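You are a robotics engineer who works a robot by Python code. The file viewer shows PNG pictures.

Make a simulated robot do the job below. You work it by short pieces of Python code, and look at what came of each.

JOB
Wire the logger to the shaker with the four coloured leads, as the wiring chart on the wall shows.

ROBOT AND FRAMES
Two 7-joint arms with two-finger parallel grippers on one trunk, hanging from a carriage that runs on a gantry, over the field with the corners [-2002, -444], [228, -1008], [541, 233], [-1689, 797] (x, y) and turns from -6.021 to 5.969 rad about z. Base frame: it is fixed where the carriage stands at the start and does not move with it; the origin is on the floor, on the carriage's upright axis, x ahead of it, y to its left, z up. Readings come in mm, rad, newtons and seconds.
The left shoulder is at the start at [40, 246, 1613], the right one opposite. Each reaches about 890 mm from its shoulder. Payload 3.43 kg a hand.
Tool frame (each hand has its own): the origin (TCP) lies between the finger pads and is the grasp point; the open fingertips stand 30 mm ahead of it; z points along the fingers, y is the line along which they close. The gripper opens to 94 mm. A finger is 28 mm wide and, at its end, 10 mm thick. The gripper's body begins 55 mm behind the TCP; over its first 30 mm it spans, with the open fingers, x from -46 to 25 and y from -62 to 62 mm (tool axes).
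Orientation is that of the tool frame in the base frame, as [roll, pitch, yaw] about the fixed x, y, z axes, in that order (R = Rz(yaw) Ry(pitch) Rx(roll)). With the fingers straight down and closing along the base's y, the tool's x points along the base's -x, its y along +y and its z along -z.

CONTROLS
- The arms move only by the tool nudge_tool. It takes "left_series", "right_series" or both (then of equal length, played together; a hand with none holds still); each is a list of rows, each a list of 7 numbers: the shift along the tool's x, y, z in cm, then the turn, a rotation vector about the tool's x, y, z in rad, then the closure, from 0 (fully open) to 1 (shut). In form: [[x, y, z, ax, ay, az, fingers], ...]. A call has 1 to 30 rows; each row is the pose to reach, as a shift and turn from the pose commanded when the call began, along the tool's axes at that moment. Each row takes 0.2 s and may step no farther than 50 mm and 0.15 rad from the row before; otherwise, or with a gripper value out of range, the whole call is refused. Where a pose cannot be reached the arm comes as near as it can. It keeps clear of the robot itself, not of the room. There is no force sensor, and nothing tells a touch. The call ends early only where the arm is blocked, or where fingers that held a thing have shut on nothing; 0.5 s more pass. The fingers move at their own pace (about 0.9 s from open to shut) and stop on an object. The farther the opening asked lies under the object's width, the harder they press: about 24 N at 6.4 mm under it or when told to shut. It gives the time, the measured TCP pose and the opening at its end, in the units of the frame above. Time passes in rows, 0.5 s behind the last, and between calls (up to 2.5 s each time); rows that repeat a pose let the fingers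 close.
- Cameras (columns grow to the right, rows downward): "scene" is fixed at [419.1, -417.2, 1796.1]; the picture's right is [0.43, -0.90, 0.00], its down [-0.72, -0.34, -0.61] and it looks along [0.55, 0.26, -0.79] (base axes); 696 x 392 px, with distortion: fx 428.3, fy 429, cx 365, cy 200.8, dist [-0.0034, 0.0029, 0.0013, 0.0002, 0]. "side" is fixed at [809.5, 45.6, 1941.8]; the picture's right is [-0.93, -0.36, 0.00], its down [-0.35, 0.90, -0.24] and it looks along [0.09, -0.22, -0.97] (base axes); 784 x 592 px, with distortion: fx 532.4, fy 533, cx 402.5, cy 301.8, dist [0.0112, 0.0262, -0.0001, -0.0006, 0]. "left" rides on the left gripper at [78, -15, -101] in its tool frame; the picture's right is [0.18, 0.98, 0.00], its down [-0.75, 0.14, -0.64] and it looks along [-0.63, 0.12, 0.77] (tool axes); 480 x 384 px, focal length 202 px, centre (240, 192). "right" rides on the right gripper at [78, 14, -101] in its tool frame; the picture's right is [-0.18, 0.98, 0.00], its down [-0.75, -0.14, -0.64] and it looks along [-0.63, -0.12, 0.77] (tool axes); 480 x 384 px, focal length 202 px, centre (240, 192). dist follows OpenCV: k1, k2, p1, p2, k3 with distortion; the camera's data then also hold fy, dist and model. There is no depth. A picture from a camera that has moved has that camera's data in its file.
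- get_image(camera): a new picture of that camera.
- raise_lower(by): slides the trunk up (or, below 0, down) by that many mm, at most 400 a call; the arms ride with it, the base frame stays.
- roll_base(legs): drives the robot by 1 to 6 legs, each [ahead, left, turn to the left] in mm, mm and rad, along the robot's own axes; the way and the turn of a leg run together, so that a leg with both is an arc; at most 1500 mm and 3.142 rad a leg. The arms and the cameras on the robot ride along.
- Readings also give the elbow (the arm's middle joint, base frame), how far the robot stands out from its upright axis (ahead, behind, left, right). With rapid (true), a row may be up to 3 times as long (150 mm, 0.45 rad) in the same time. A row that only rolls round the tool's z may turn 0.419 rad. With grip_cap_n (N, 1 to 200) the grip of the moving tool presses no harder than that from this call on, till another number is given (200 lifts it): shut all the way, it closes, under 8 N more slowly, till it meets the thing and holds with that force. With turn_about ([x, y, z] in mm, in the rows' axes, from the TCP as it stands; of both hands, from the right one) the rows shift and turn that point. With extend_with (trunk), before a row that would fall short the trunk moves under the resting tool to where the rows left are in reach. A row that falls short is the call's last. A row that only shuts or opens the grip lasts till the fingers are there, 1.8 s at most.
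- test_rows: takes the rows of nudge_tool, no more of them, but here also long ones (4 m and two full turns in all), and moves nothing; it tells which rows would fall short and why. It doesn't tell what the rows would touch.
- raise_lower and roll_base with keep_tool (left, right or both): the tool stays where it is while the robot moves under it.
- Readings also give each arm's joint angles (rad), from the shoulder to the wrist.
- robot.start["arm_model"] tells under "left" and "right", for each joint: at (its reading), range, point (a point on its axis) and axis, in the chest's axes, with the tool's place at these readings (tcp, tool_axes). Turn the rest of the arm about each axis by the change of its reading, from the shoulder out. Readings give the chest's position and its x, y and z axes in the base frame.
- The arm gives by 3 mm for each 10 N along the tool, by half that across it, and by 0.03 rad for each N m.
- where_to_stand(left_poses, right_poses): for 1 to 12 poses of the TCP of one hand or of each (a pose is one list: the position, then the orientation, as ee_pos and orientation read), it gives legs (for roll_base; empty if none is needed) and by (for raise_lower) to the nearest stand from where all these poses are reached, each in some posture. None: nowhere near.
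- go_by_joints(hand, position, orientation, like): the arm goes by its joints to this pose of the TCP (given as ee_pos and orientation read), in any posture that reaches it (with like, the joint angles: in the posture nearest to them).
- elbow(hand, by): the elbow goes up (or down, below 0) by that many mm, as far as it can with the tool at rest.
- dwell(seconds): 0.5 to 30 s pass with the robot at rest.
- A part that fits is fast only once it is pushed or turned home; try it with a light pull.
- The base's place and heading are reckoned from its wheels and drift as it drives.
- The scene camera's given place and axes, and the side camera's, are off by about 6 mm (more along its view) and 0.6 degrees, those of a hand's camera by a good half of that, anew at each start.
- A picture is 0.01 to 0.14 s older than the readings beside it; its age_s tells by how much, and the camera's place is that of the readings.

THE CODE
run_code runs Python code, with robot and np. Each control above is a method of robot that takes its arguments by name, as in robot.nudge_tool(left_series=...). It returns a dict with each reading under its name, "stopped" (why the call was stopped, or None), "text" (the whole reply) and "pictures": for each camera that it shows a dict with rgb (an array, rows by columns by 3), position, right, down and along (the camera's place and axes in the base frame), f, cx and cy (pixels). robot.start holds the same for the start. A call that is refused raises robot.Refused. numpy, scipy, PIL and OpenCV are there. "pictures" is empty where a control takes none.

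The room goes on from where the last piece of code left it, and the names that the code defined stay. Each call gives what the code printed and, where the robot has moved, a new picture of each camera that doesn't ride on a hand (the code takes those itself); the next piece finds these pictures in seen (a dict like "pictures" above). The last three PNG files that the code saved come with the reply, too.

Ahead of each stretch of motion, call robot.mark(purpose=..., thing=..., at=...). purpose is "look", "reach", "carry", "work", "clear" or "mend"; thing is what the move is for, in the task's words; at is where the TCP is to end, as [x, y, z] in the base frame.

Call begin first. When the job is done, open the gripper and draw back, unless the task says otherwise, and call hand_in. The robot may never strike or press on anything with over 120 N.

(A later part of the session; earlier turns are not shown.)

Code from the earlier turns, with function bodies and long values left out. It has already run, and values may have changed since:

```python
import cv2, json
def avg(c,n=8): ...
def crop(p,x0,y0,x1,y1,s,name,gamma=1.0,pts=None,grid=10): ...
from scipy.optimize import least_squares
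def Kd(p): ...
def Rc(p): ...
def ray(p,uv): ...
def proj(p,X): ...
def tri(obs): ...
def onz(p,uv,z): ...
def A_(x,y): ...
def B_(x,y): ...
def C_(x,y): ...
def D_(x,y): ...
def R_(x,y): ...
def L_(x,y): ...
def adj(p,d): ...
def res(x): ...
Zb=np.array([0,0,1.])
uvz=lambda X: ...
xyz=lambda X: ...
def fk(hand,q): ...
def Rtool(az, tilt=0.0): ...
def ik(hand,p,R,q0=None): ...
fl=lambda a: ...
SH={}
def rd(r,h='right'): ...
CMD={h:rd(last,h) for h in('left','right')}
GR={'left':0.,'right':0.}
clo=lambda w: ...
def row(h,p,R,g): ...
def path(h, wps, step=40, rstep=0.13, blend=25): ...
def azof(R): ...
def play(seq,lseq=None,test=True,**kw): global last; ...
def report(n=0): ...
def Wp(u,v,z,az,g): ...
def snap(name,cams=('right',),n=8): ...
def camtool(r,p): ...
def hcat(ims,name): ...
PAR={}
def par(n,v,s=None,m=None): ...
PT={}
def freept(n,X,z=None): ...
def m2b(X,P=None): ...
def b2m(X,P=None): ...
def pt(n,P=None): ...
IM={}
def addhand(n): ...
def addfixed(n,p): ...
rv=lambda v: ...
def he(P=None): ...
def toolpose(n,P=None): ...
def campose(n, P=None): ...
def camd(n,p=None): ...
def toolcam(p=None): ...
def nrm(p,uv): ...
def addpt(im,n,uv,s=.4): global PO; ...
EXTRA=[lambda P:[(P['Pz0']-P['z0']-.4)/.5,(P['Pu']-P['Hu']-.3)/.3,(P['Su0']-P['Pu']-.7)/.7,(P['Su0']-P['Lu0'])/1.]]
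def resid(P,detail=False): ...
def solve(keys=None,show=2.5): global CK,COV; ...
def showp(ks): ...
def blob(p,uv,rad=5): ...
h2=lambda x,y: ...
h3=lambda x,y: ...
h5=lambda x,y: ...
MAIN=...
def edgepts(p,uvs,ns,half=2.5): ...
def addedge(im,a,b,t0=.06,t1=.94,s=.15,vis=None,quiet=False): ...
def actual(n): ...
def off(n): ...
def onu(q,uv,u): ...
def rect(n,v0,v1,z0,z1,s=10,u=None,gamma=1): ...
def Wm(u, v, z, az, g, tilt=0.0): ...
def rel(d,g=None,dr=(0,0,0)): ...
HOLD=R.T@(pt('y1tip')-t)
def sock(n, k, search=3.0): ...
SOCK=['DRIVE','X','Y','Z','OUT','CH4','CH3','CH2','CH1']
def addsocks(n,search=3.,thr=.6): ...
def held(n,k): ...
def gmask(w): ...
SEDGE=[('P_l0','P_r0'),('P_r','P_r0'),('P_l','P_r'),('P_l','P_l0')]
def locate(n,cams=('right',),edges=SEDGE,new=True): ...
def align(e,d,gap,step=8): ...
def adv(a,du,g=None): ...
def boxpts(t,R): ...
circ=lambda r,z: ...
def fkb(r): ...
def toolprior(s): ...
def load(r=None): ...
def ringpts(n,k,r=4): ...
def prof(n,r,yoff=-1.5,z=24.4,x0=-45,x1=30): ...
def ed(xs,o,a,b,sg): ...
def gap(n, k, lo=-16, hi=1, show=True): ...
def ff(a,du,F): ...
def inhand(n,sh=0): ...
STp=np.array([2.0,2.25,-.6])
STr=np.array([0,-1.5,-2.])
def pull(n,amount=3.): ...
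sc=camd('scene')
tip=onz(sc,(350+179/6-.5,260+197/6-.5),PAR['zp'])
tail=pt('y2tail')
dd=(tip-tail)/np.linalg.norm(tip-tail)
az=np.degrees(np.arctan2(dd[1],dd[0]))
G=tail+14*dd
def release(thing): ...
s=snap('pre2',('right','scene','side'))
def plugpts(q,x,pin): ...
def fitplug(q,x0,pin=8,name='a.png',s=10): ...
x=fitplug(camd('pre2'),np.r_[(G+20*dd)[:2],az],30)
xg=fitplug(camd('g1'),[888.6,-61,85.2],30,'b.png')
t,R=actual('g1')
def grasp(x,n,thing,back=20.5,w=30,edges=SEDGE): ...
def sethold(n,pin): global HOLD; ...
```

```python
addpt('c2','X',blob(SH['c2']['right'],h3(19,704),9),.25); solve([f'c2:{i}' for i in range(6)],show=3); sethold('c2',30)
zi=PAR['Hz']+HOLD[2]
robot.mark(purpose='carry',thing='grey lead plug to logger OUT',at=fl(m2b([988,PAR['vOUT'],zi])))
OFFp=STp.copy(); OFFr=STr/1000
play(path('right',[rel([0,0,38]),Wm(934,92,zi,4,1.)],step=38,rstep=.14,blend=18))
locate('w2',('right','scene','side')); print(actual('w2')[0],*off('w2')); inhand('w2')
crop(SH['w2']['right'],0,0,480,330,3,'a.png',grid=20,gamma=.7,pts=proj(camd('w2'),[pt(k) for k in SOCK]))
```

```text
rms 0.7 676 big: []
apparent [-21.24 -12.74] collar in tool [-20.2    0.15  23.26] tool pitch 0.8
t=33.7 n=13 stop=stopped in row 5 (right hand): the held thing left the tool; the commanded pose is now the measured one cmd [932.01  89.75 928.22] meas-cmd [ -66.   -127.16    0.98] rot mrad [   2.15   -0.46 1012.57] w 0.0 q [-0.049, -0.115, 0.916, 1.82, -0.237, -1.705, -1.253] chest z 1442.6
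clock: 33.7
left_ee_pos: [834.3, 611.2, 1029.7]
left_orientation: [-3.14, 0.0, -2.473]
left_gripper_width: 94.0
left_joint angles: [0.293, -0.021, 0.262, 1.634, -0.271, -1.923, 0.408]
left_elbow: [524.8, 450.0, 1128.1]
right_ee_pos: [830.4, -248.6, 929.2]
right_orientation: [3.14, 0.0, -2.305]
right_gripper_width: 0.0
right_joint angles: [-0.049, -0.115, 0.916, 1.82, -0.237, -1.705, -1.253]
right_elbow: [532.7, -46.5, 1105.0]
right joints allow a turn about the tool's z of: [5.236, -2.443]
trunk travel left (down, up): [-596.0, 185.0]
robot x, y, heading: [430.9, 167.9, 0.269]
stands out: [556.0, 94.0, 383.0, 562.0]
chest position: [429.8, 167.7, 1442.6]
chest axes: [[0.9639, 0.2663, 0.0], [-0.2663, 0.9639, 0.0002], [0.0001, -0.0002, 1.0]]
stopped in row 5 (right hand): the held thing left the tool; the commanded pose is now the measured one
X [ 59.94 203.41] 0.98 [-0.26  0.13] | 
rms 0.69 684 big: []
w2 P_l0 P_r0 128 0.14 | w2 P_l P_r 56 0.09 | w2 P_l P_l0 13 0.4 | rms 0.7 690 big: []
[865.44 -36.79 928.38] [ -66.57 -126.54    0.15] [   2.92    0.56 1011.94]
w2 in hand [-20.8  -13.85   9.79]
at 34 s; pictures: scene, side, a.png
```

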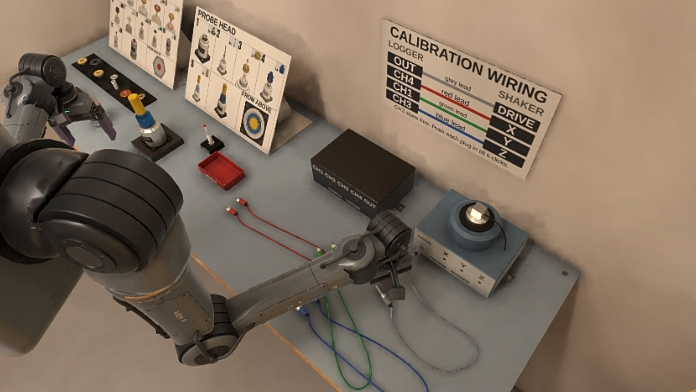

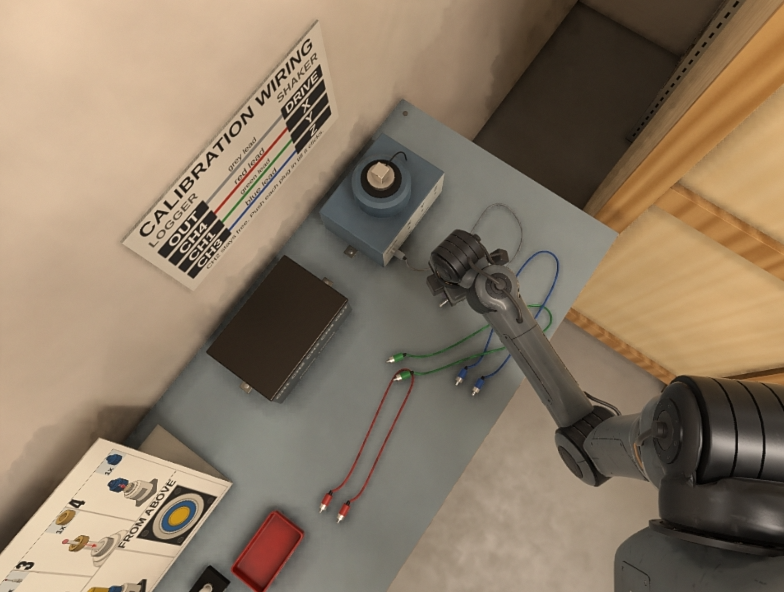

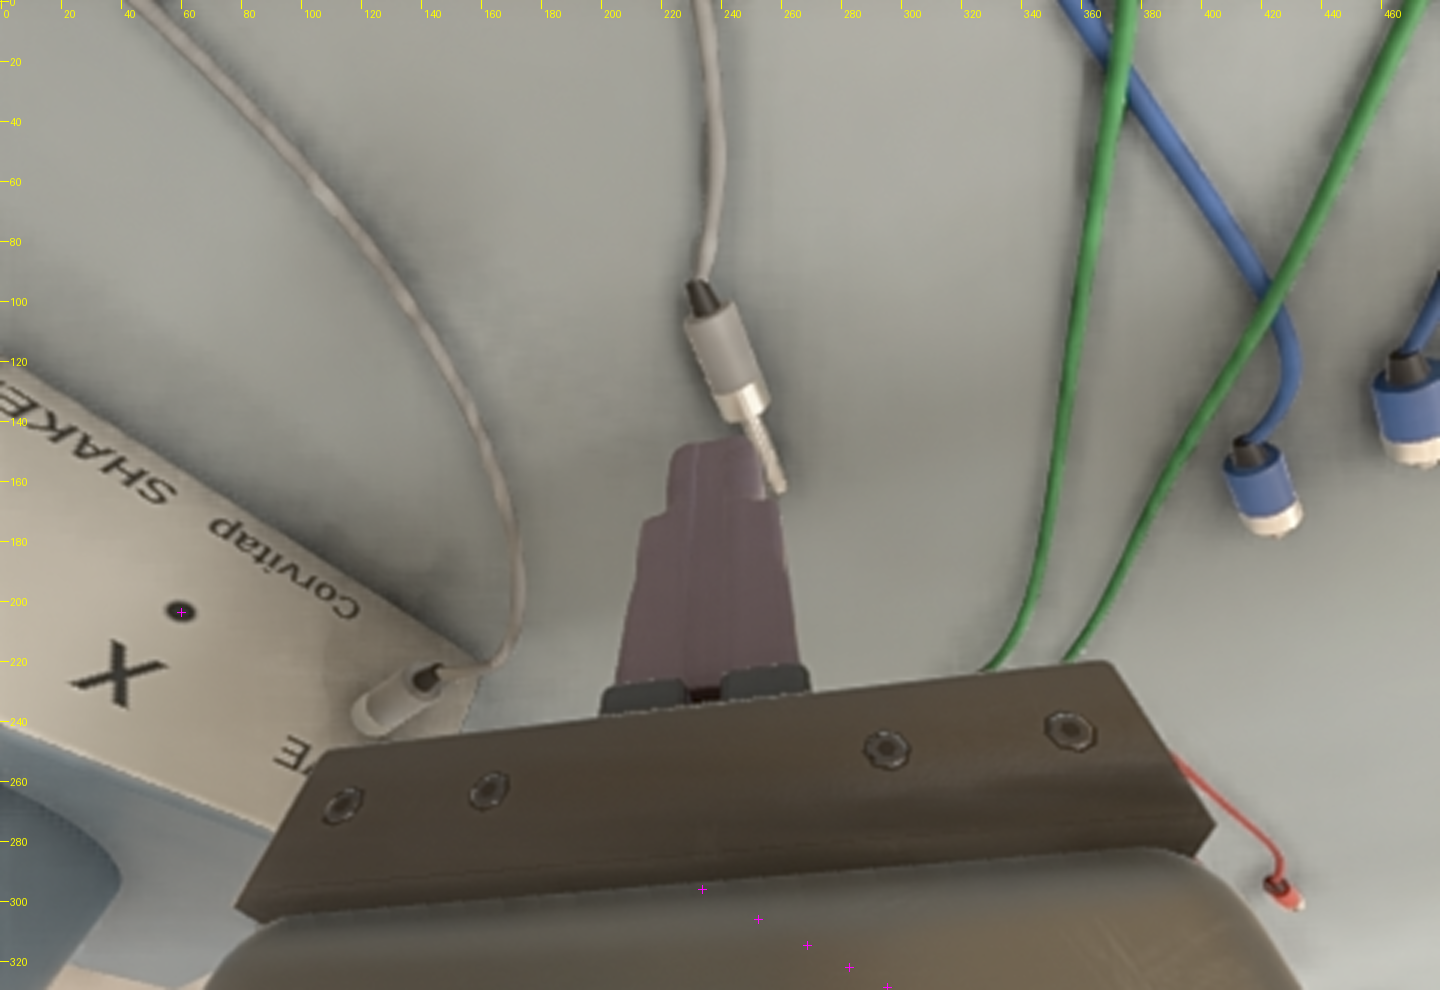

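```python
CMD['right']=SH['c2']['cmd']; GR['right']=1.
sq=path('right',[rel([0,0,38]),Wm(934,92,zi,4,1.)],step=38,rstep=.14,blend=18)
for s_ in sq[:7]: r_=row('right',*s_); print(np.array(r_[:6]),repr(r_[6]))
CMD['right']=SH['c1']['cmd']
print([repr(row('right',*s_)[6]) for s_ in path('right',[rel([0,0,38]),(*SH['p1']['cmd'],1.)],step=35,rstep=.14,blend=18)])
CMD['right']=toolpose('w2'); SH['w2']['cmd']=CMD['right']
q=camd('w2'); a_=onz(q,h3(698,285),PAR['zp']); b_=onz(q,h3(778,490),PAR['zp']); print(a_,b_,np.linalg.norm(a_-b_))
dd=(b_-a_)/np.linalg.norm(b_-a_)
x=fitplug(q,np.r_[(b_-30*dd)[:2],np.degrees(np.arctan2(dd[1],dd[0]))],30)
hcat([crop(SH[n]['right'],210,135,270,235,10,None,gamma=.5) for n in('c1','c2')],'c.png')
```

```text
[-0.   0.  -1.4  0.   0.   0. ] 1.0
[-0.64 -0.2  -3.74  0.   -0.    0.05] 1.0
[-2.4  -0.77 -3.77  0.   -0.    0.18] 1.0
[-4.16 -1.34 -3.75  0.   -0.    0.3 ] 1.0
[-5.91 -1.92 -3.73  0.   -0.    0.43] 1.0
[-7.67 -2.49 -3.71  0.   -0.    0.56] 1.0
[-9.43 -3.07 -3.68  0.   -0.    0.69] 1.0
['1.0', '1.0', '1.0', '1.0', '1.0', '1.0', '1.0', '1.0', '1.0', '1.0', '1.0', '1.0', '1.0', '1.0']
[845.08 -71.68 867.31] [863.66 -10.73 867.31] 63.71939468519338
plug collar [855.29 -38.44] az 73.0 n 60 rms 0.33
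at 34 s; pictures: a.png, c.png
```

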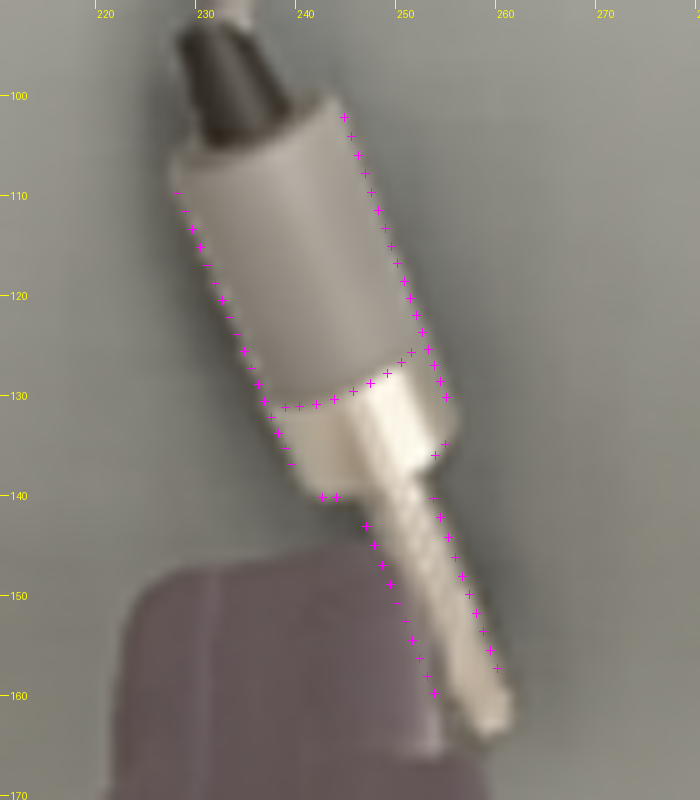

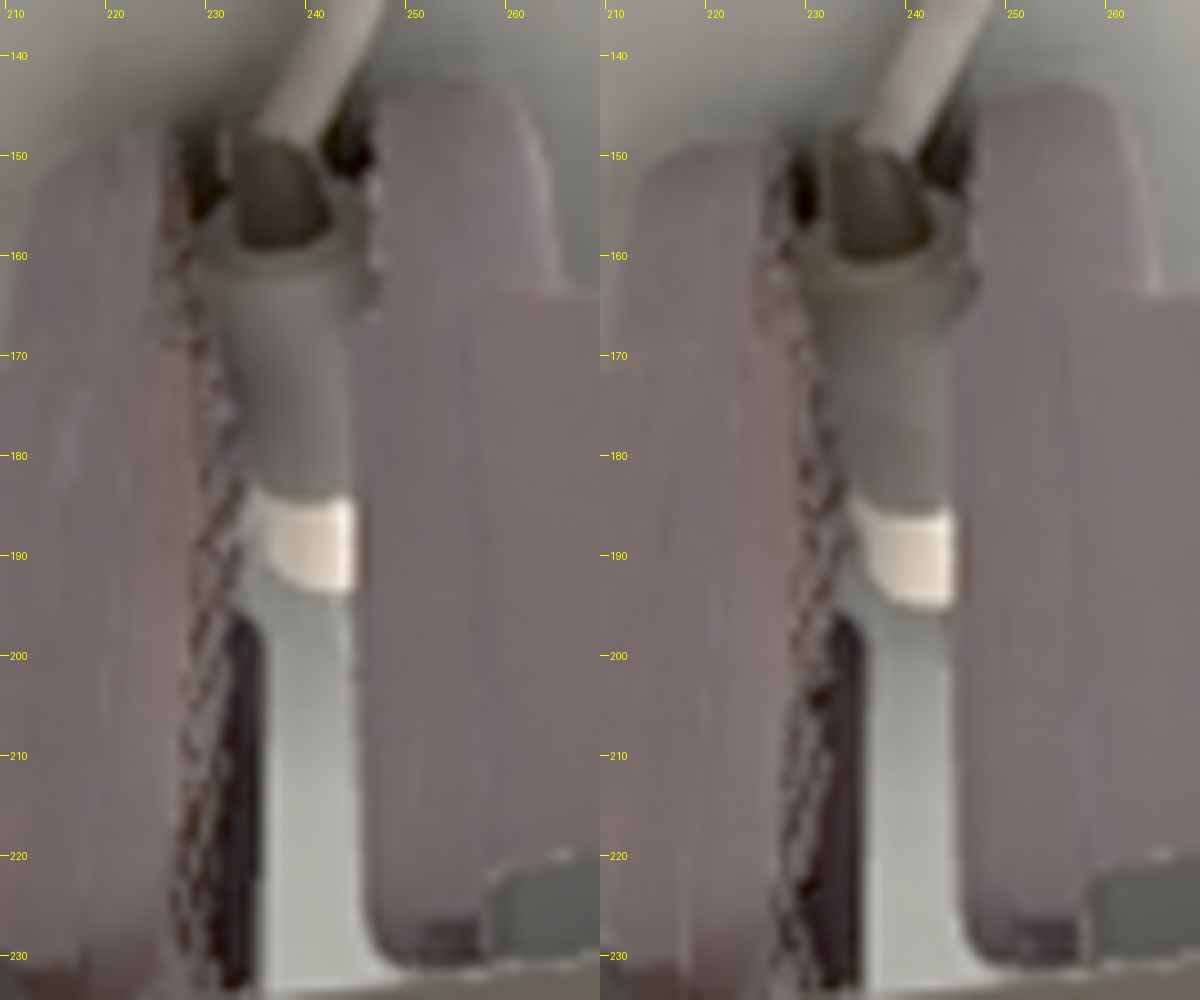

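```python
_play=play
def play(*a,**k):
    r=_play(*a,**k)
    if r['stopped']:
        CMD['right']=rd(r); raise RuntimeError('stopped: '+r['stopped'])
    return r
g=robot.get_image(camera='right')['pictures']['right']; print(g['position'],SH['w2']['right']['position'],abs(g['rgb']-SH['w2']['right']['f32']).mean())
OFFp=np.zeros(3); OFFr=np.zeros(3)
def over(x,z,w=30,back=20.5):
    d=np.array([np.cos(np.radians(x[2])),np.sin(np.radians(x[2]))]); G=x[:2]-back*d; return Wm(G[0],G[1],z,x[2],clo(w))
robot.mark(purpose='mend',thing='pick the dropped grey plug up again',at=fl(over(x,892)[0]))
sq=path('right',[over(x,918)],step=25); play([(p,R,clo(30)) for p,R,g in sq])
locate('pre2b'); print(actual('pre2b')[0],*off('pre2b'))
x=fitplug(camd('pre2b'),x,30)
```

```text
[ 768.4 -296.2 1029.7] [ 768.4 -296.2 1029.7] 9.385801
t=34.9 n=4 stop=None cmd [849.31 -58.04 918.  ] meas-cmd [ 0.1  -0.58 -1.7 ] rot mrad [2.67 1.9  1.72] w 30.0 q [-0.044, -0.138, 1.018, 1.805, -0.333, -1.672, -1.45] chest z 1442.6
X [ 36.25 211.38] 0.98 [-0.    0.07] | 
rms 0.69 698 big: []
pre2b P_l0 P_r0 119 0.15 | pre2b P_l P_r 58 0.14 | rms 0.69 702 big: []
[849.49 -58.52 915.83] [ 0.18 -0.47 -2.17] [2.62 2.43 1.36]
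plug collar [855.37 -38.79] az 73.0 n 56 rms 0.26
at 35 s; pictures: scene, side, a.png
```

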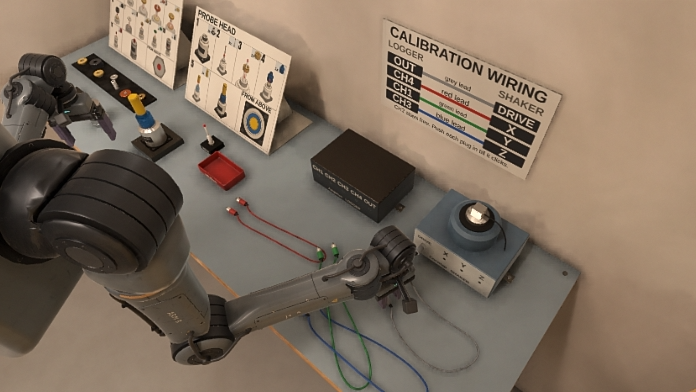

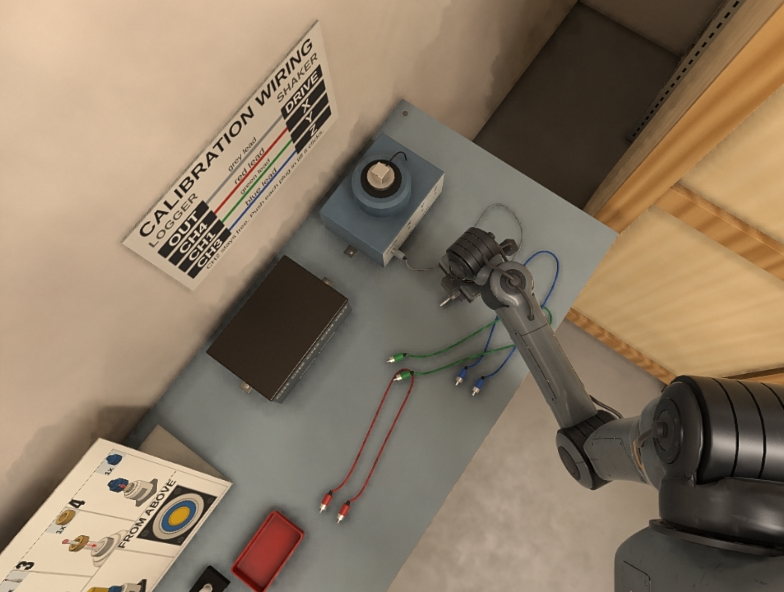

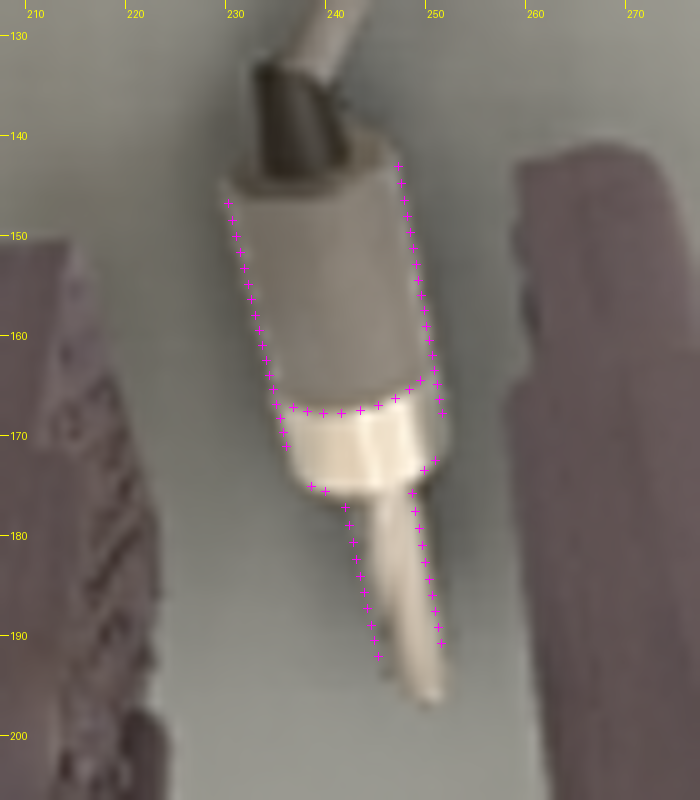

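```python
def grasp(x,n,thing,back=20.5,w=30,edges=SEDGE,purpose='reach',h=24.4):
    z=PAR['zp']+h; a=over(x,z,w,back); b=over(x,z+16,w,back)
    robot.mark(purpose=purpose,thing=thing,at=fl(a[0]+xyz(OFFp)))
    play(path('right',[b,a],step=25,blend=10)+[(a[0],a[1],1.)])
    locate(n,edges=edges); print(actual(n)[0],*off(n))
OFFp=np.array([.1,-.5,-2.0]); OFFr=np.array([2.6,2.2,1.4])/1000
grasp(x,'c2b','pick the dropped grey plug up again',purpose='mend'); sethold('c2b',30); inhand('c2b')
crop(SH['c2b']['right'],0,0,480,330,3,'a.png',grid=20,gamma=.8)
```

```text
t=36.6 n=4 stop=None cmd [849.29 -57.89 893.71] meas-cmd [-1.99 -1.37 -1.81] rot mrad [ 0.01 -2.86  1.13] w 12.6 q [-0.073, -0.122, 0.99, 1.74, -0.33, -1.593, -1.424] chest z 1442.6
X [ 11.8  236.98] 0.98 [1.09 0.29] | 
rms 0.69 710 big: []
c2b P_l0 P_r0 99 0.15 | c2b P_l P_r 38 0.11 | rms 0.7 714 big: []
[848.1  -59.96 891.22] [-1.19 -2.06 -2.49] [-1.87 -1.3   2.23]
apparent [-23.02 -14.52] collar in tool [-22.48   0.11  23.84] tool pitch 3.3
c2b in hand [-23.02 -14.47   5.57]
at 37 s; pictures: scene, side, a.png
```

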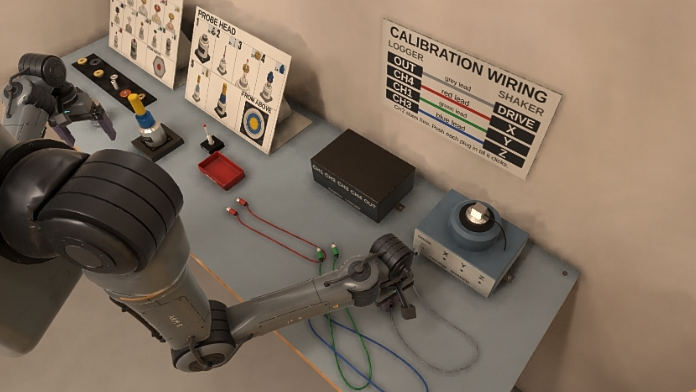

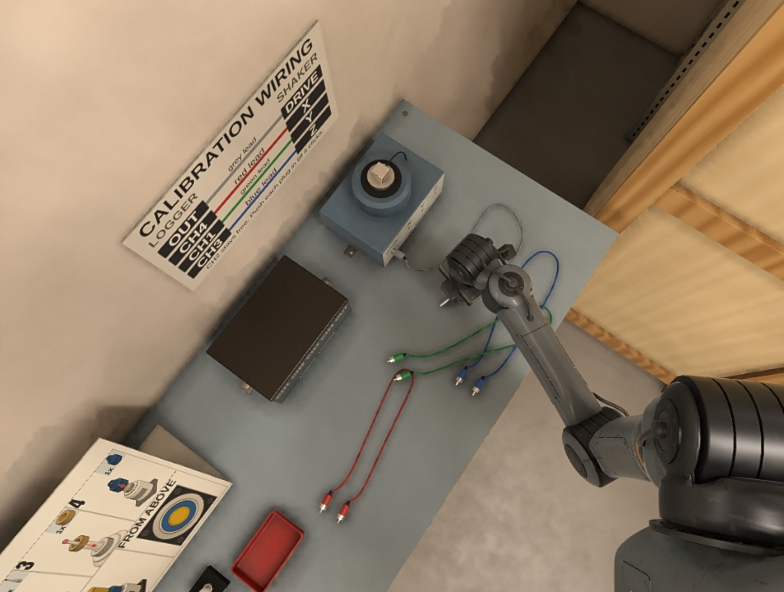

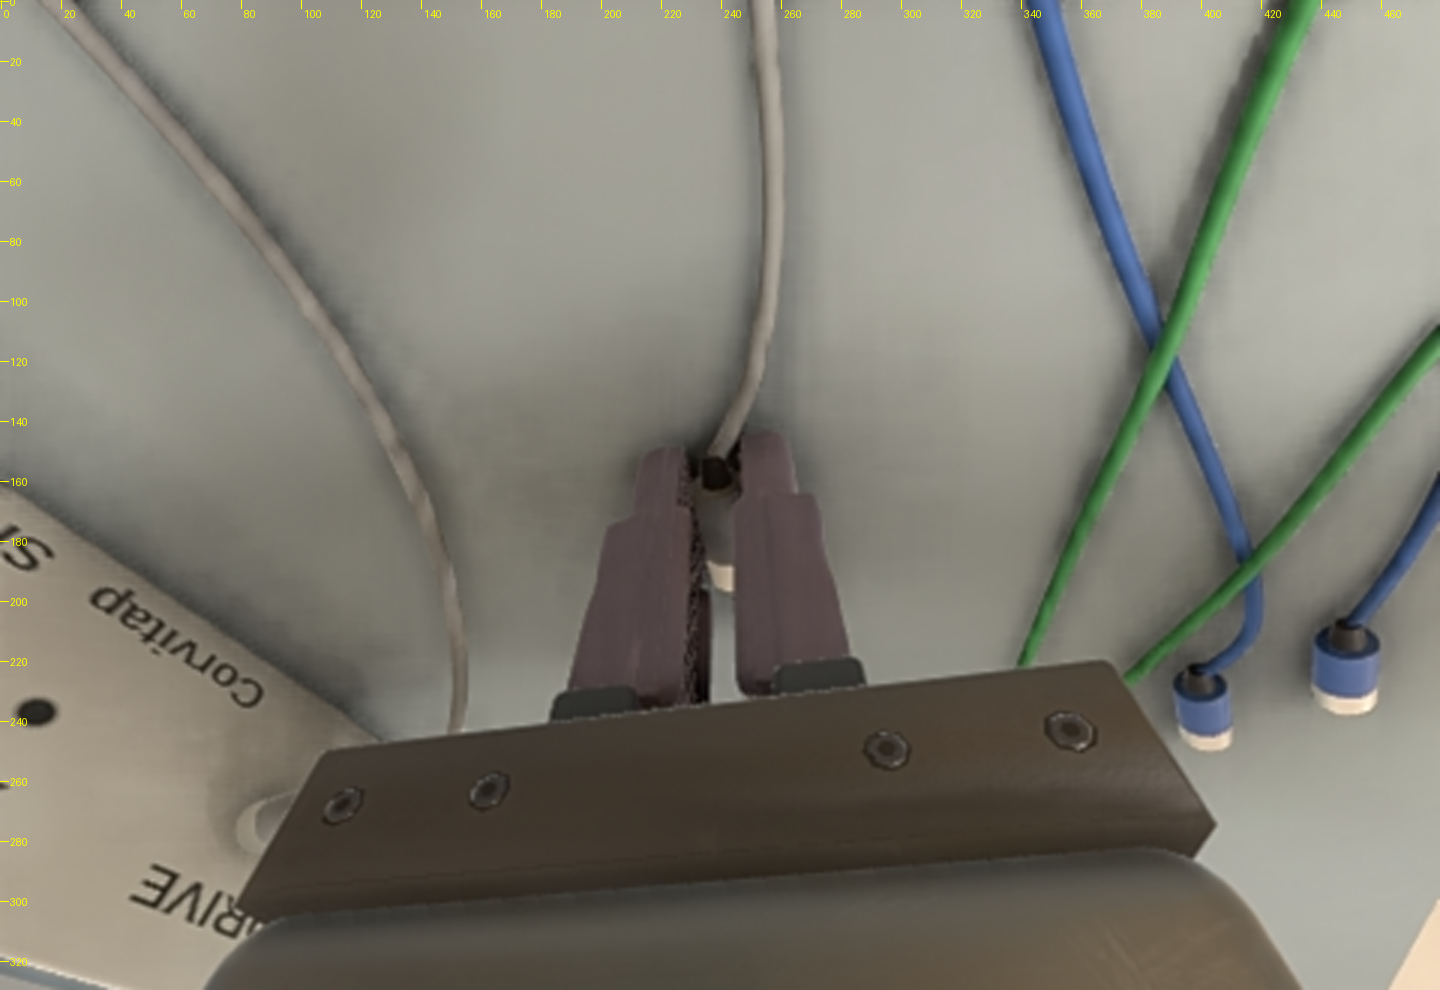

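```python
zi=PAR['Hz']+HOLD[2]
robot.mark(purpose='carry',thing='grey lead plug to logger OUT',at=fl(m2b([986,PAR['vOUT'],zi])))
OFFp=np.array([-.8,-1.8,-2.0]); OFFr=np.array([0,0,1.])/1000
play(path('right',[rel([0,0,38]),Wm(932,92,zi,4,1.)],step=30,rstep=.12,blend=19))
locate('w2b',('right','scene','side')); print(actual('w2b')[0],*off('w2b')); inhand('w2b',-2)
crop(SH['w2b']['right'],0,0,480,330,3,'a.png',grid=20,gamma=.7,pts=proj(camd('w2b'),[pt(k) for k in SOCK]))
hcat([crop(SH[n]['right'],215,135,260,215,10,None,gamma=.5) for n in('p1','c2b','w2b')],'c.png')
```

```text
t=39.6 n=13 stop=None cmd [932.81  93.8  930.2 ] meas-cmd [-1.05  0.74  0.4 ] rot mrad [-0.38 -3.03  3.38] w 12.6 q [0.009, 0.037, 0.393, 1.677, 0.246, -1.7, -0.192] chest z 1442.6
X [ 61.1 243.9] 0.99 [0.32 0.02] | Y [ 19.16 246.89] 0.98 [-0.09  0.06] | 
rms 0.7 724 big: []
w2b P_l0 P_r0 95 0.18 | w2b P_l P_r 61 0.1 | w2b P_l P_l0 26 0.09 | rms 0.7 730 big: []
[932.61  93.39 929.86] [-0.19 -0.41 -0.35] [ 1.26 -1.18  3.77]
w2b in hand [-23.12 -14.5    5.6 ]
at 40 s; pictures: scene, side, a.png, c.png
```

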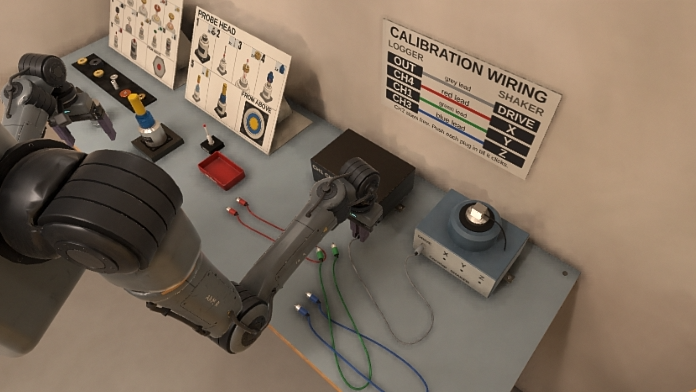

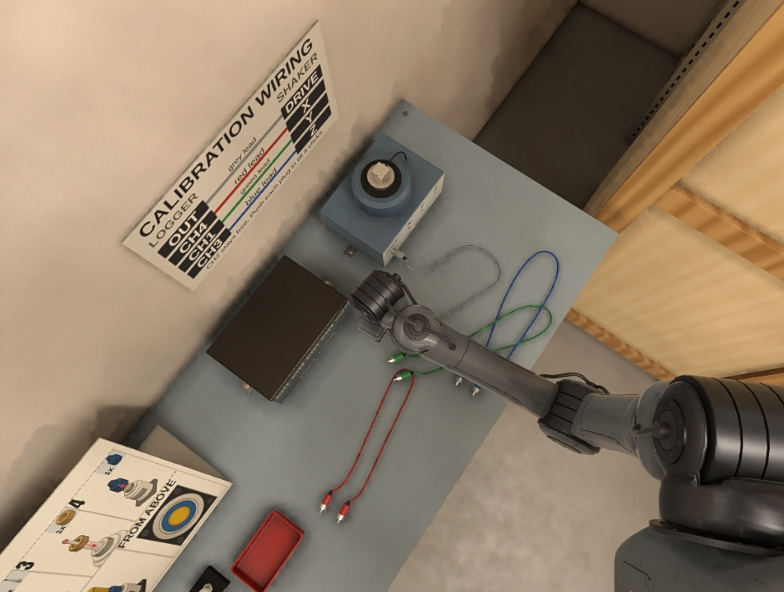

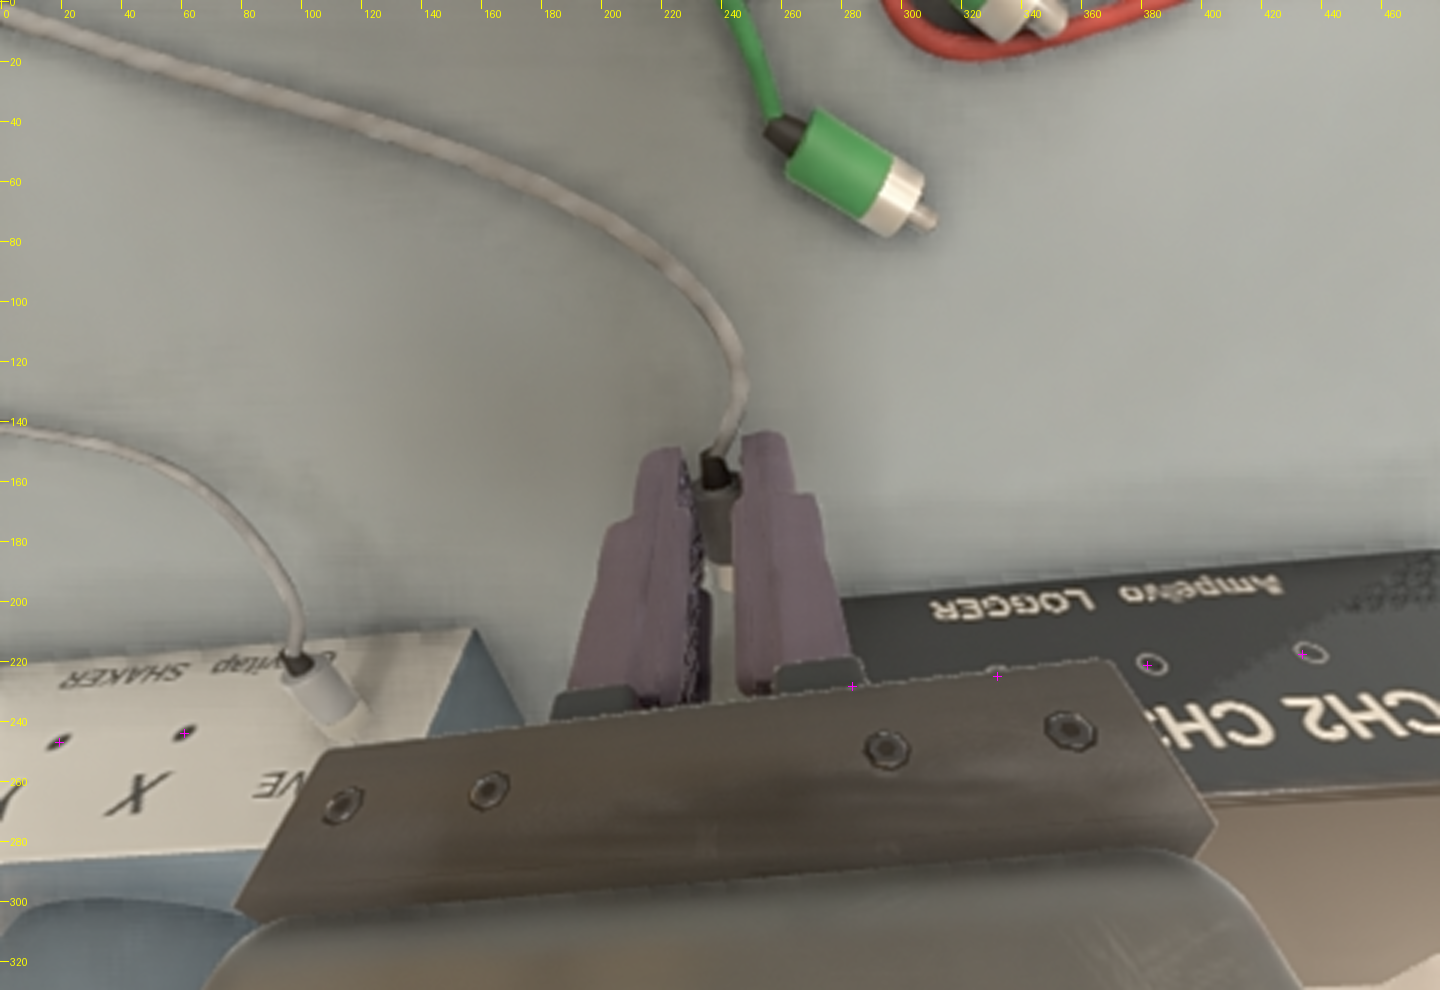

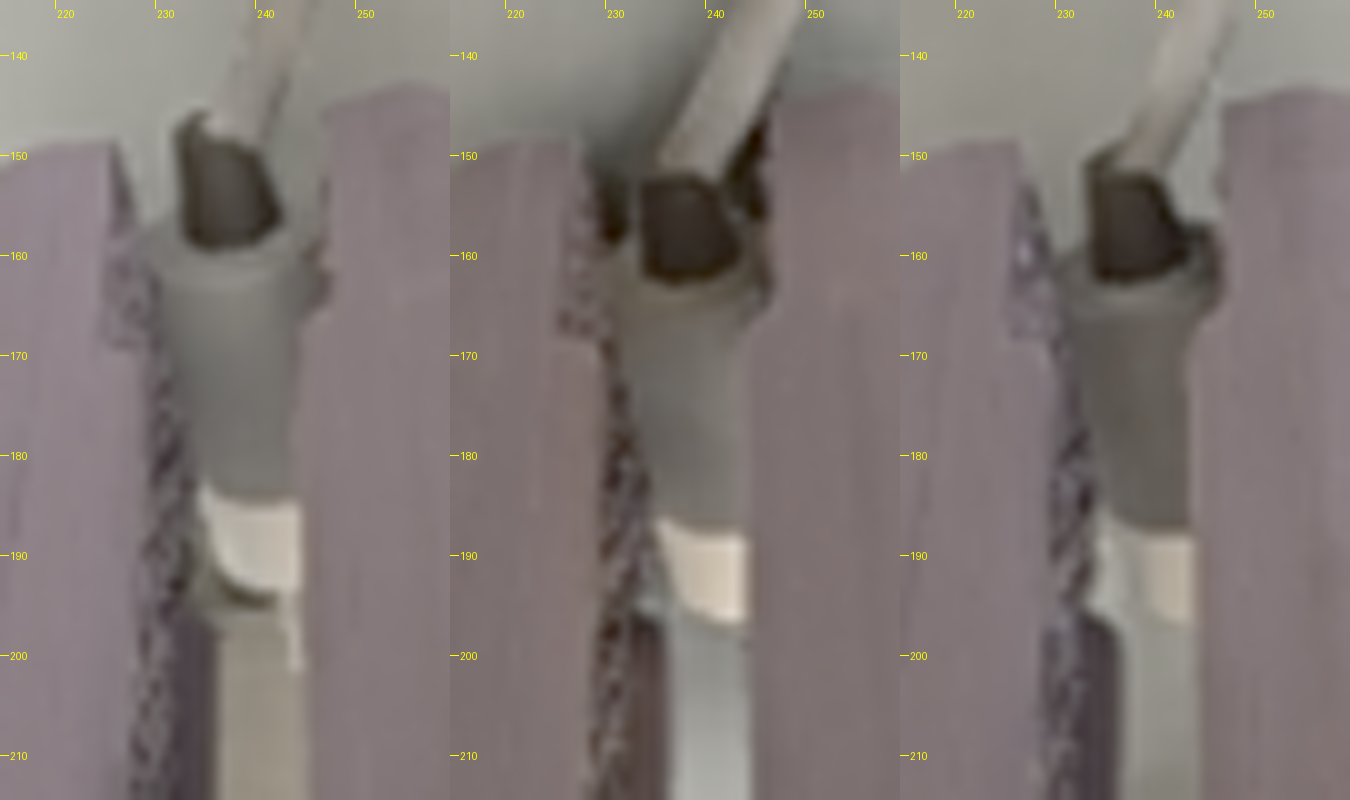

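```python
def sock(n,k,search=3.):
    q=camd(n); c=pt(k); s=5; ring=k in('OUT','CH1','CH2','CH3','CH4'); r=4. if k in('OUT','DRIVE') else 3.55; E=6.5
    a=np.arange(-(E+search),E+search+.01,1/s); vv,zz=np.meshgrid(a,a)
    uv=proj(q,c+np.c_[np.zeros(vv.size),vv.ravel(),zz.ravel()]).reshape(*vv.shape,2).astype(np.float32)
    H,W=q['rgb'].shape[:2]; core=uv[np.hypot(vv,zz)<r+.5+ring]
    if (c-q['position'])@q['along']<20 or core[:,0].min()<1 or core[:,0].max()>W-2 or core[:,1].min()<1 or core[:,1].max()>H-2: return None
    if IM[n]['kind']=='hand':
        cc=uv[np.hypot(vv,zz)<r-1+1.5*ring].astype(int)
        if gmask(SH[n]['r']['right_gripper_width'])[cc[:,1],cc[:,0]].any(): return None
    g=cv2.remap(q['f32'].mean(2),uv[...,0],uv[...,1],cv2.INTER_CUBIC,borderMode=cv2.BORDER_REPLICATE)
    b=np.arange(-E,E+.01,1/s); d=np.hypot(*np.meshgrid(b,b)); T=np.exp(-(d-(r+.4))**2/(2*.7**2)) if ring else 1/(1+np.exp(-(d-r)/.5))
    m=cv2.matchTemplate(g,T.astype(np.float32),cv2.TM_CCOEFF_NORMED); i,j=np.unravel_index(m.argmax(),m.shape)
    if not(0<i<len(m)-1 and 0<j<len(m)-1): return None
    sp=lambda a,b,c:(a-c)/(2*(a-2*b+c))
    d=np.array([0,(j+sp(*m[i,j-1:j+2]))/s-search,(i+sp(*m[i-1:i+2,j]))/s-search])
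    return proj(q,c+d)[0],m[i,j],d
def addsocks(n,search=3.,thr=.72):
    for k in SOCK:
        o=sock(n,k,search)
        if o is not None:
            print(k,round(float(o[1]),2),o[2][1:],end=' | ')
            if o[1]>thr: addpt(n,k,o[0],.15)
    print()
for n in('w2b','p1','q1','i1'): addsocks(n,4)
par('Qu',PAR['Pu'],30);par('Qz0',PAR['Pz0'],30);par('Ku',PAR['Hu'],30);par('Kz',PAR['Hz'],30)
PT.update(Q_l0=('Qu','Lv1','Qz0'),Q_r0=('Qu','Lv0','Qz0'))
for k in('OUT','CH4','CH3','CH2','CH1'): PT[k]=('Ku','v'+k,'Kz')
EXTRA.append(lambda P:[(P['Qu']-P['Pu'])/.3,(P['Qz0']-P['Pz0'])/.7,(P['Ku']-P['Hu'])/.3,(P['Kz']-P['Hz'])/.2,(P['vCH1']-2*P['vCH2']+P['vCH3'])/.1,(P['vCH2']-2*P['vCH3']+P['vCH4'])/.1])
addedge('w2b','Q_l0','Q_r0')
SEDGE.append(('Q_l0','Q_r0'))
for n in('p1','q1','i1','h2'): addedge(n,'Q_l0','Q_r0',t1=.98)
import time; t0=time.time(); solve(show=3); print(time.time()-t0)
MAIN+=' vOUT vCH4 vCH3 vCH2 vCH1 Ku Kz Qu Qz0'; showp(MAIN)
for n in IM:
    if IM[n]['kind']=='hand': print(n,uvz([PAR[f'{n}:{i}'] for i in range(3)]),uvz([PAR[f'{n}:{i+3}'] for i in range(3)])*1000,'| off',*off(n))
rect('w2b',140,300,858,950,s=8,gamma=.7).save('a.png')
crop(SH['w2b']['right'],240,0,370,90,10,'b.png')
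```

```text
X 0.98 [-0.16 -0.18] | Y 0.98 [-0.32 -0.15] | CH2 0.84 [ 2.68 -0.46] | 
Y 0.98 [-0.04 -0.13] | Z 0.98 [-0.14 -0.22] | OUT 0.8 [ 0.01 -0.05] | 
Y 0.98 [-0.07 -0.14] | Z 0.98 [-0.13 -0.18] | OUT 0.81 [ 0.03 -0.01] | 
Y 0.97 [-0.09 -0.1 ] | Z 0.98 [-0.1  -0.13] | 
w2b Q_l0 Q_r0 135 0.07 | p1 Q_l0 Q_r0 60 0.06 | q1 Q_l0 Q_r0 60 0.05 | i1 Q_l0 Q_r0 57 0.06 | h2 Q_l0 Q_r0 54 0.07 | rms 0.6 752 big: []
1.4154081344604492
z0=860.13(0.59) zp=867.02(0.62) Hz=903.89(0.5) Lz=948.52(0.74) Sz=947.45(0.62) Pz0=861.01(0.53) Pz1=947.17(0.49) Hu=1007.58(0.34) Pu=1008.48(0.34) Su0=1009.16(0.47) Lu0=1009.21(0.46) Lu1=1165.26(0.62) Su1=1165.67(0.71) Lv0=99.83(0.37) Lv1=337.46(0.78) Sv0=-229.03(0.56) Sv1=-12.22(0.34) Pv0=-228.24(0.4) Pv1=-12.37(0.23) vD=-42.65(0.26) vX=-102.45(0.23) vY=-150.46(0.27) vZ=-198.44(0.33) psi=-0.0004(0.002) he0=2.40(0.31) he1=0.55(0.19) he2=1.29(0.48) he3=0.0011(0.00074) he4=-0.0042(0.00067) he5=-0.0022(0.002) fw=13.64(0.18) fg=0.84(0.12) vOUT=128.64(0.63) vCH4=173.68(4.1) vCH3=220.19(2.1) vCH2=266.70(0.87) vCH1=313.20(2.4) Ku=1007.57(0.4) Kz=903.91(0.53) Qu=1008.54(0.43) Qz0=861.26(0.64)
drive [-0.09  0.6   0.21] [ 0.61 -0.87 -1.24] | off [0.69 1.   0.43] [ 1.17 -0.86 -1.44]
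high [ 0.35 -0.46 -0.4 ] [-0.82 -1.1  -0.25] | off [ 2.69  2.97 -0.91] [-0.65 -4.49  0.95]
pre1 [-0.12 -0.81  0.27] [-1.31 -0.05 -0.25] | off [ 2.73  2.76 -0.56] [-1.7  -3.98  0.48]
g1 [0.08 1.18 0.44] [-0.5  -0.84  1.36] | off [ 3.18  3.48 -0.44] [-1.76 -2.53  0.12]
c1 [0.52 0.41 0.1 ] [-0.48 -0.54  0.82] | off [ 2.34  2.91 -0.57] [-1.64 -3.14  0.21]
p1 [-1.14  0.5   0.45] [-0.    0.02  0.35] | off [ 2.4   2.93 -1.91] [-0.73 -0.92 -5.14]
q1 [-0.35  0.35 -0.09] [ 0.   -0.01  0.14] | off [ 2.18  2.85 -0.77] [-1.17 -0.43 -0.58]
i1 [-0.59  0.23 -0.11] [ 0.5 -0.4 -1.2] | off [ 1.81  2.98 -0.59] [-0.16  0.24 -4.39]
h1 [-0.12  0.18 -0.78] [ 0.75 -0.62 -0.34] | off [-7.3   3.02 -2.46] [ 4.91 24.27 -2.52]
t1 [ 0.61 -0.23 -0.12] [ 0.24 -0.15  0.81] | off [ 3.94  3.25 -0.05] [-3.53 -1.81 -4.1 ]
t1b [0.55 0.23 0.76] [-0.25 -0.54  0.37] | off [5.42 2.97 0.37] [ 4.5  -4.86 -1.04]
o1 [ 0.05  0.07 -0.11] [ 0.37 -0.41 -0.03] | off [ 1.42  2.89 -0.14] [ 2.55 -1.38 -1.59]
h2 [-0.56 -0.39 -0.31] [ 0.45 -0.52 -0.33] | off [-4.13  2.83 -1.17] [ 4.43  9.7  -1.37]
h3 [ 0.27 -0.42  0.2 ] [ 0.49 -0.63 -0.2 ] | off [-6.22  2.9  -2.67] [ 4.46 19.27 -1.88]
h4 [-0.45 -0.11 -0.57] [ 0.11 -0.   -0.01] | off [-3.48  3.09 -4.52] [ 3.89 18.23 -2.22]
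h5 [ 0.77 -0.35 -0.34] [ 0.18 -0.02  0.58] | off [-5.89  3.17 -5.95] [ 2.57 24.87 -3.12]
h6 [ 0.1  -0.48  0.2 ] [-0.1   0.12  0.05] | off [-7.77  3.19 -6.39] [ 2.77 31.52 -4.05]
t1c [ 0.27 -0.68  0.39] [-0.14 -0.08 -0.25] | off [4.39 3.25 1.11] [ 0.86 -6.64 -4.23]
pre2 [-0.15 -0.16 -0.43] [-0.17  0.18 -0.17] | off [ 2.67  4.29 -1.28] [-1.28 -4.05 -4.51]
c2 [-0.47  0.42  0.66] [-0.05 -0.3   0.45] | off [ 1.72  4.33 -1.8 ] [-2.13 -2.32  1.51]
w2 [-0.23  0.56  0.16] [ 0.36 -0.14 -0.11] | off [0.01 0.26 0.16] [-0.34 -0.23  0.46]
pre2b [ 0.46  0.33 -0.16] [-0.18 -0.07  0.09] | off [ 0.46 -0.18 -2.06] [2.32 2.19 1.75]
c2b [ 0.16 -0.7  -0.19] [-0.62  0.31 -0.21] | off [-0.88 -1.69 -2.36] [-2.17 -1.52  2.57]
w2b [ 0.02 -0.44 -0.17] [ 0.08  0.5  -0.4 ] | off [-0.62  0.51 -0.06] [ 0.5  -1.46  2.53]
at 40 s; pictures: a.png, b.png
```

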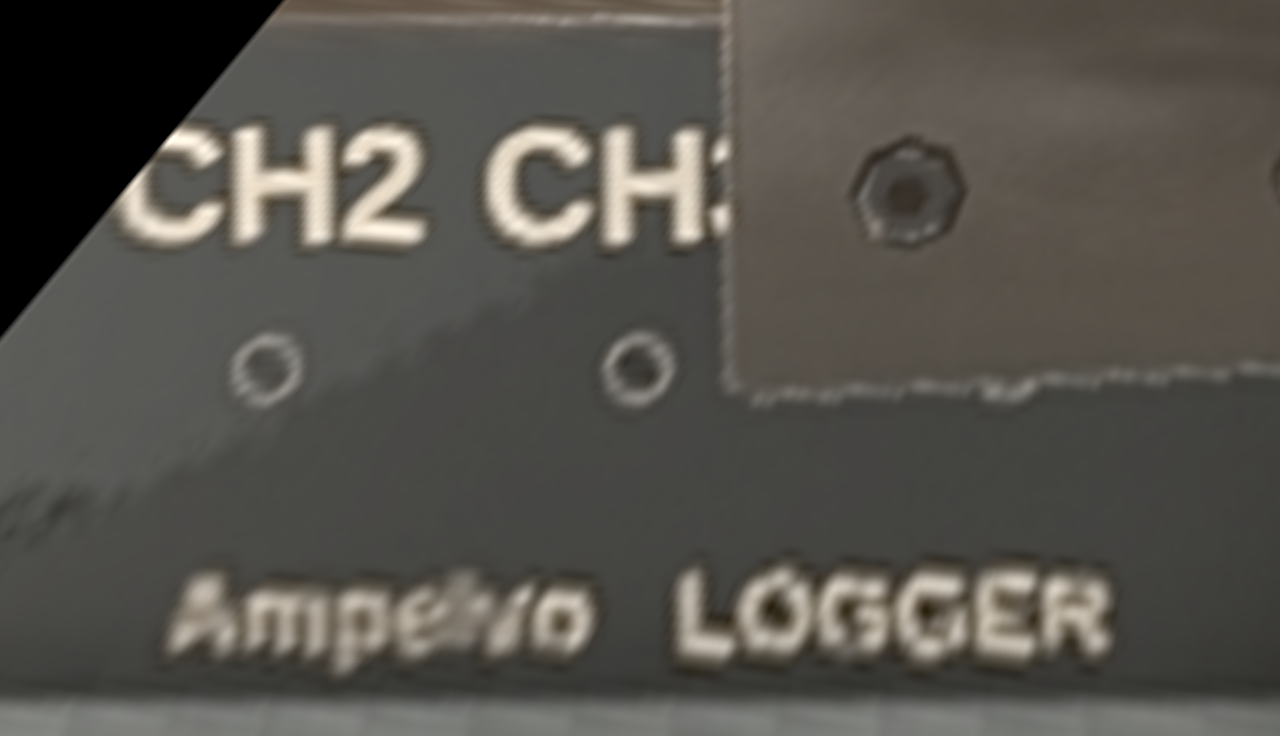

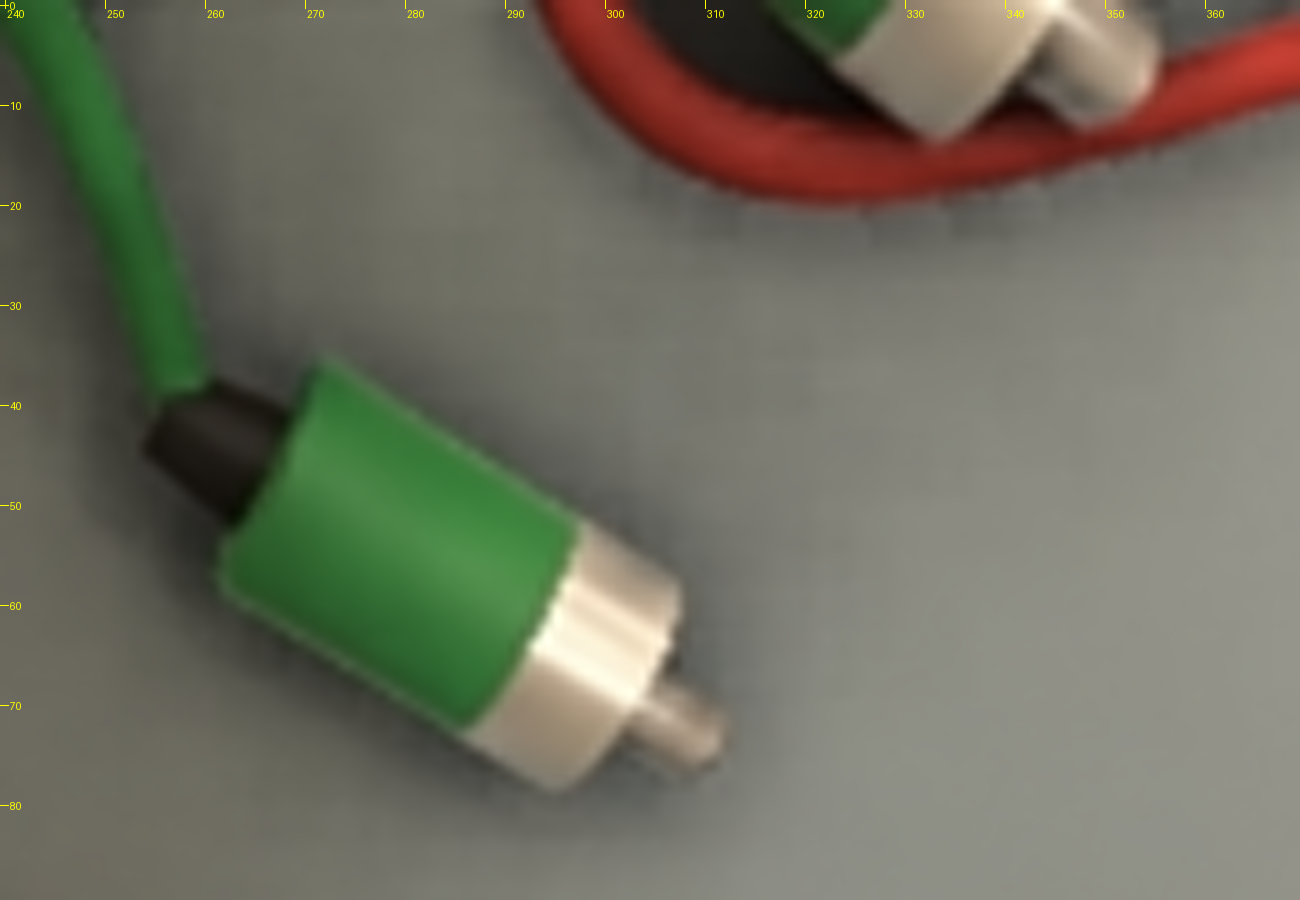

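```python
_gm=gmask
def gmask(w): return cv2.erode(_gm(w).astype(np.uint8),np.ones((3,3),np.uint8))>0
EXTRA.append(lambda P:[(P['vCH3']-2*P['vCH4']+P['vOUT'])/.3])
addsocks('w2b'); solve(show=3); showp('vOUT vCH4 vCH3 vCH2 vCH1 Ku Kz Hu Hz zp')
for n in('i1','h5','h6','t1c'):
    t,R=actual(n); print(n,'socket in tool',R.T@(pt('DRIVE')-t))
sethold('c1',30); sethold('c2b',30)
def predock(k,gap_):
    c=pt(k); return Wm(c[0]+HOLD[0]-gap_,c[1]-HOLD[1],c[2]+HOLD[2],0,1.)
OFFp=np.array([-.6,-.2,-.7]); OFFr=np.array([0,-1.5,2.])/1000
play(path('right',[predock('OUT',5)],step=22))
locate('p2'); solve(show=3); showp('vOUT vCH4 vCH3 vCH2 vCH1 Ku Kz Hu Hz zp'); sethold('c2b',30)
e,d=held('p2','OUT'); inhand('p2',-2)
crop(SH['p2']['right'],120,120,480,300,4,'a.png',grid=20,gamma=.7,pts=np.r_[proj(camd('p2'),[pt(k) for k in SOCK]),ringpts('p2','OUT',4.4)])
```

```text
X 0.98 [-0.14 -0.09] | Y 0.98 [-0.11 -0.11] | CH3 0.87 [0.09 0.05] | CH2 0.84 [0.01 0.01] | 
rms 0.61 755 big: []
vOUT=128.19(0.54) vCH4=174.22(0.58) vCH3=220.40(0.7) vCH2=266.60(0.86) vCH1=312.81(1.1) Ku=1007.48(0.39) Kz=903.95(0.53) Hu=1007.57(0.34) Hz=903.90(0.5) zp=867.01(0.62)
i1 socket in tool [-44.85   0.2   25.11]
h5 socket in tool [-20.84  -0.21  25.1 ]
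h6 socket in tool [-20.76  -0.22  25.22]
t1c socket in tool [-20.84  -0.23  25.32]
apparent [-19.83 -11.52] collar in tool [-20.25  -0.05  24.82] tool pitch 0.9
apparent [-22.94 -14.46] collar in tool [-22.8    0.05  24.27] tool pitch 3.5
t=40.8 n=4 stop=None cmd [950.33 128.41 928.93] meas-cmd [-0.05 -1.02  0.07] rot mrad [-0.6  -2.5   0.54] w 12.6 q [0.072, 0.059, 0.302, 1.597, 0.293, -1.688, -0.079] chest z 1442.6
X 0.98 [-0.05 -0.25] | CH4 0.85 [-0.32 -0.21] | CH3 0.87 [-0.16 -0.29] | CH2 0.8 [ 0.03 -0.27] | 
rms 0.6 769 big: []
p2 P_l0 P_r0 72 0.13 | p2 P_l P_r 53 0.1 | p2 P_l P_l0 57 0.08 | p2 Q_l0 Q_r0 127 0.06 | rms 0.6 777 big: []
rms 0.6 777 big: []
vOUT=127.95(0.45) vCH4=173.96(0.46) vCH3=220.20(0.56) vCH2=266.47(0.68) vCH1=312.74(0.83) Ku=1007.41(0.36) Kz=904.00(0.51) Hu=1007.54(0.31) Hz=903.90(0.49) zp=866.98(0.61)
apparent [-22.94 -14.46] collar in tool [-22.82   0.05  24.3 ] tool pitch 3.5
p2 tcp [950.32 128.4  928.31] socket-tip [ 4.26 -0.37 -0.04] plug yaw,pitch mrad [-1.    0.45] off [ 0.03  0.   -0.61] [-1.06 -1.95  1.11]
p2 in hand [-23.22 -14.43   5.58]
at 41 s; pictures: scene, side, a.png
```

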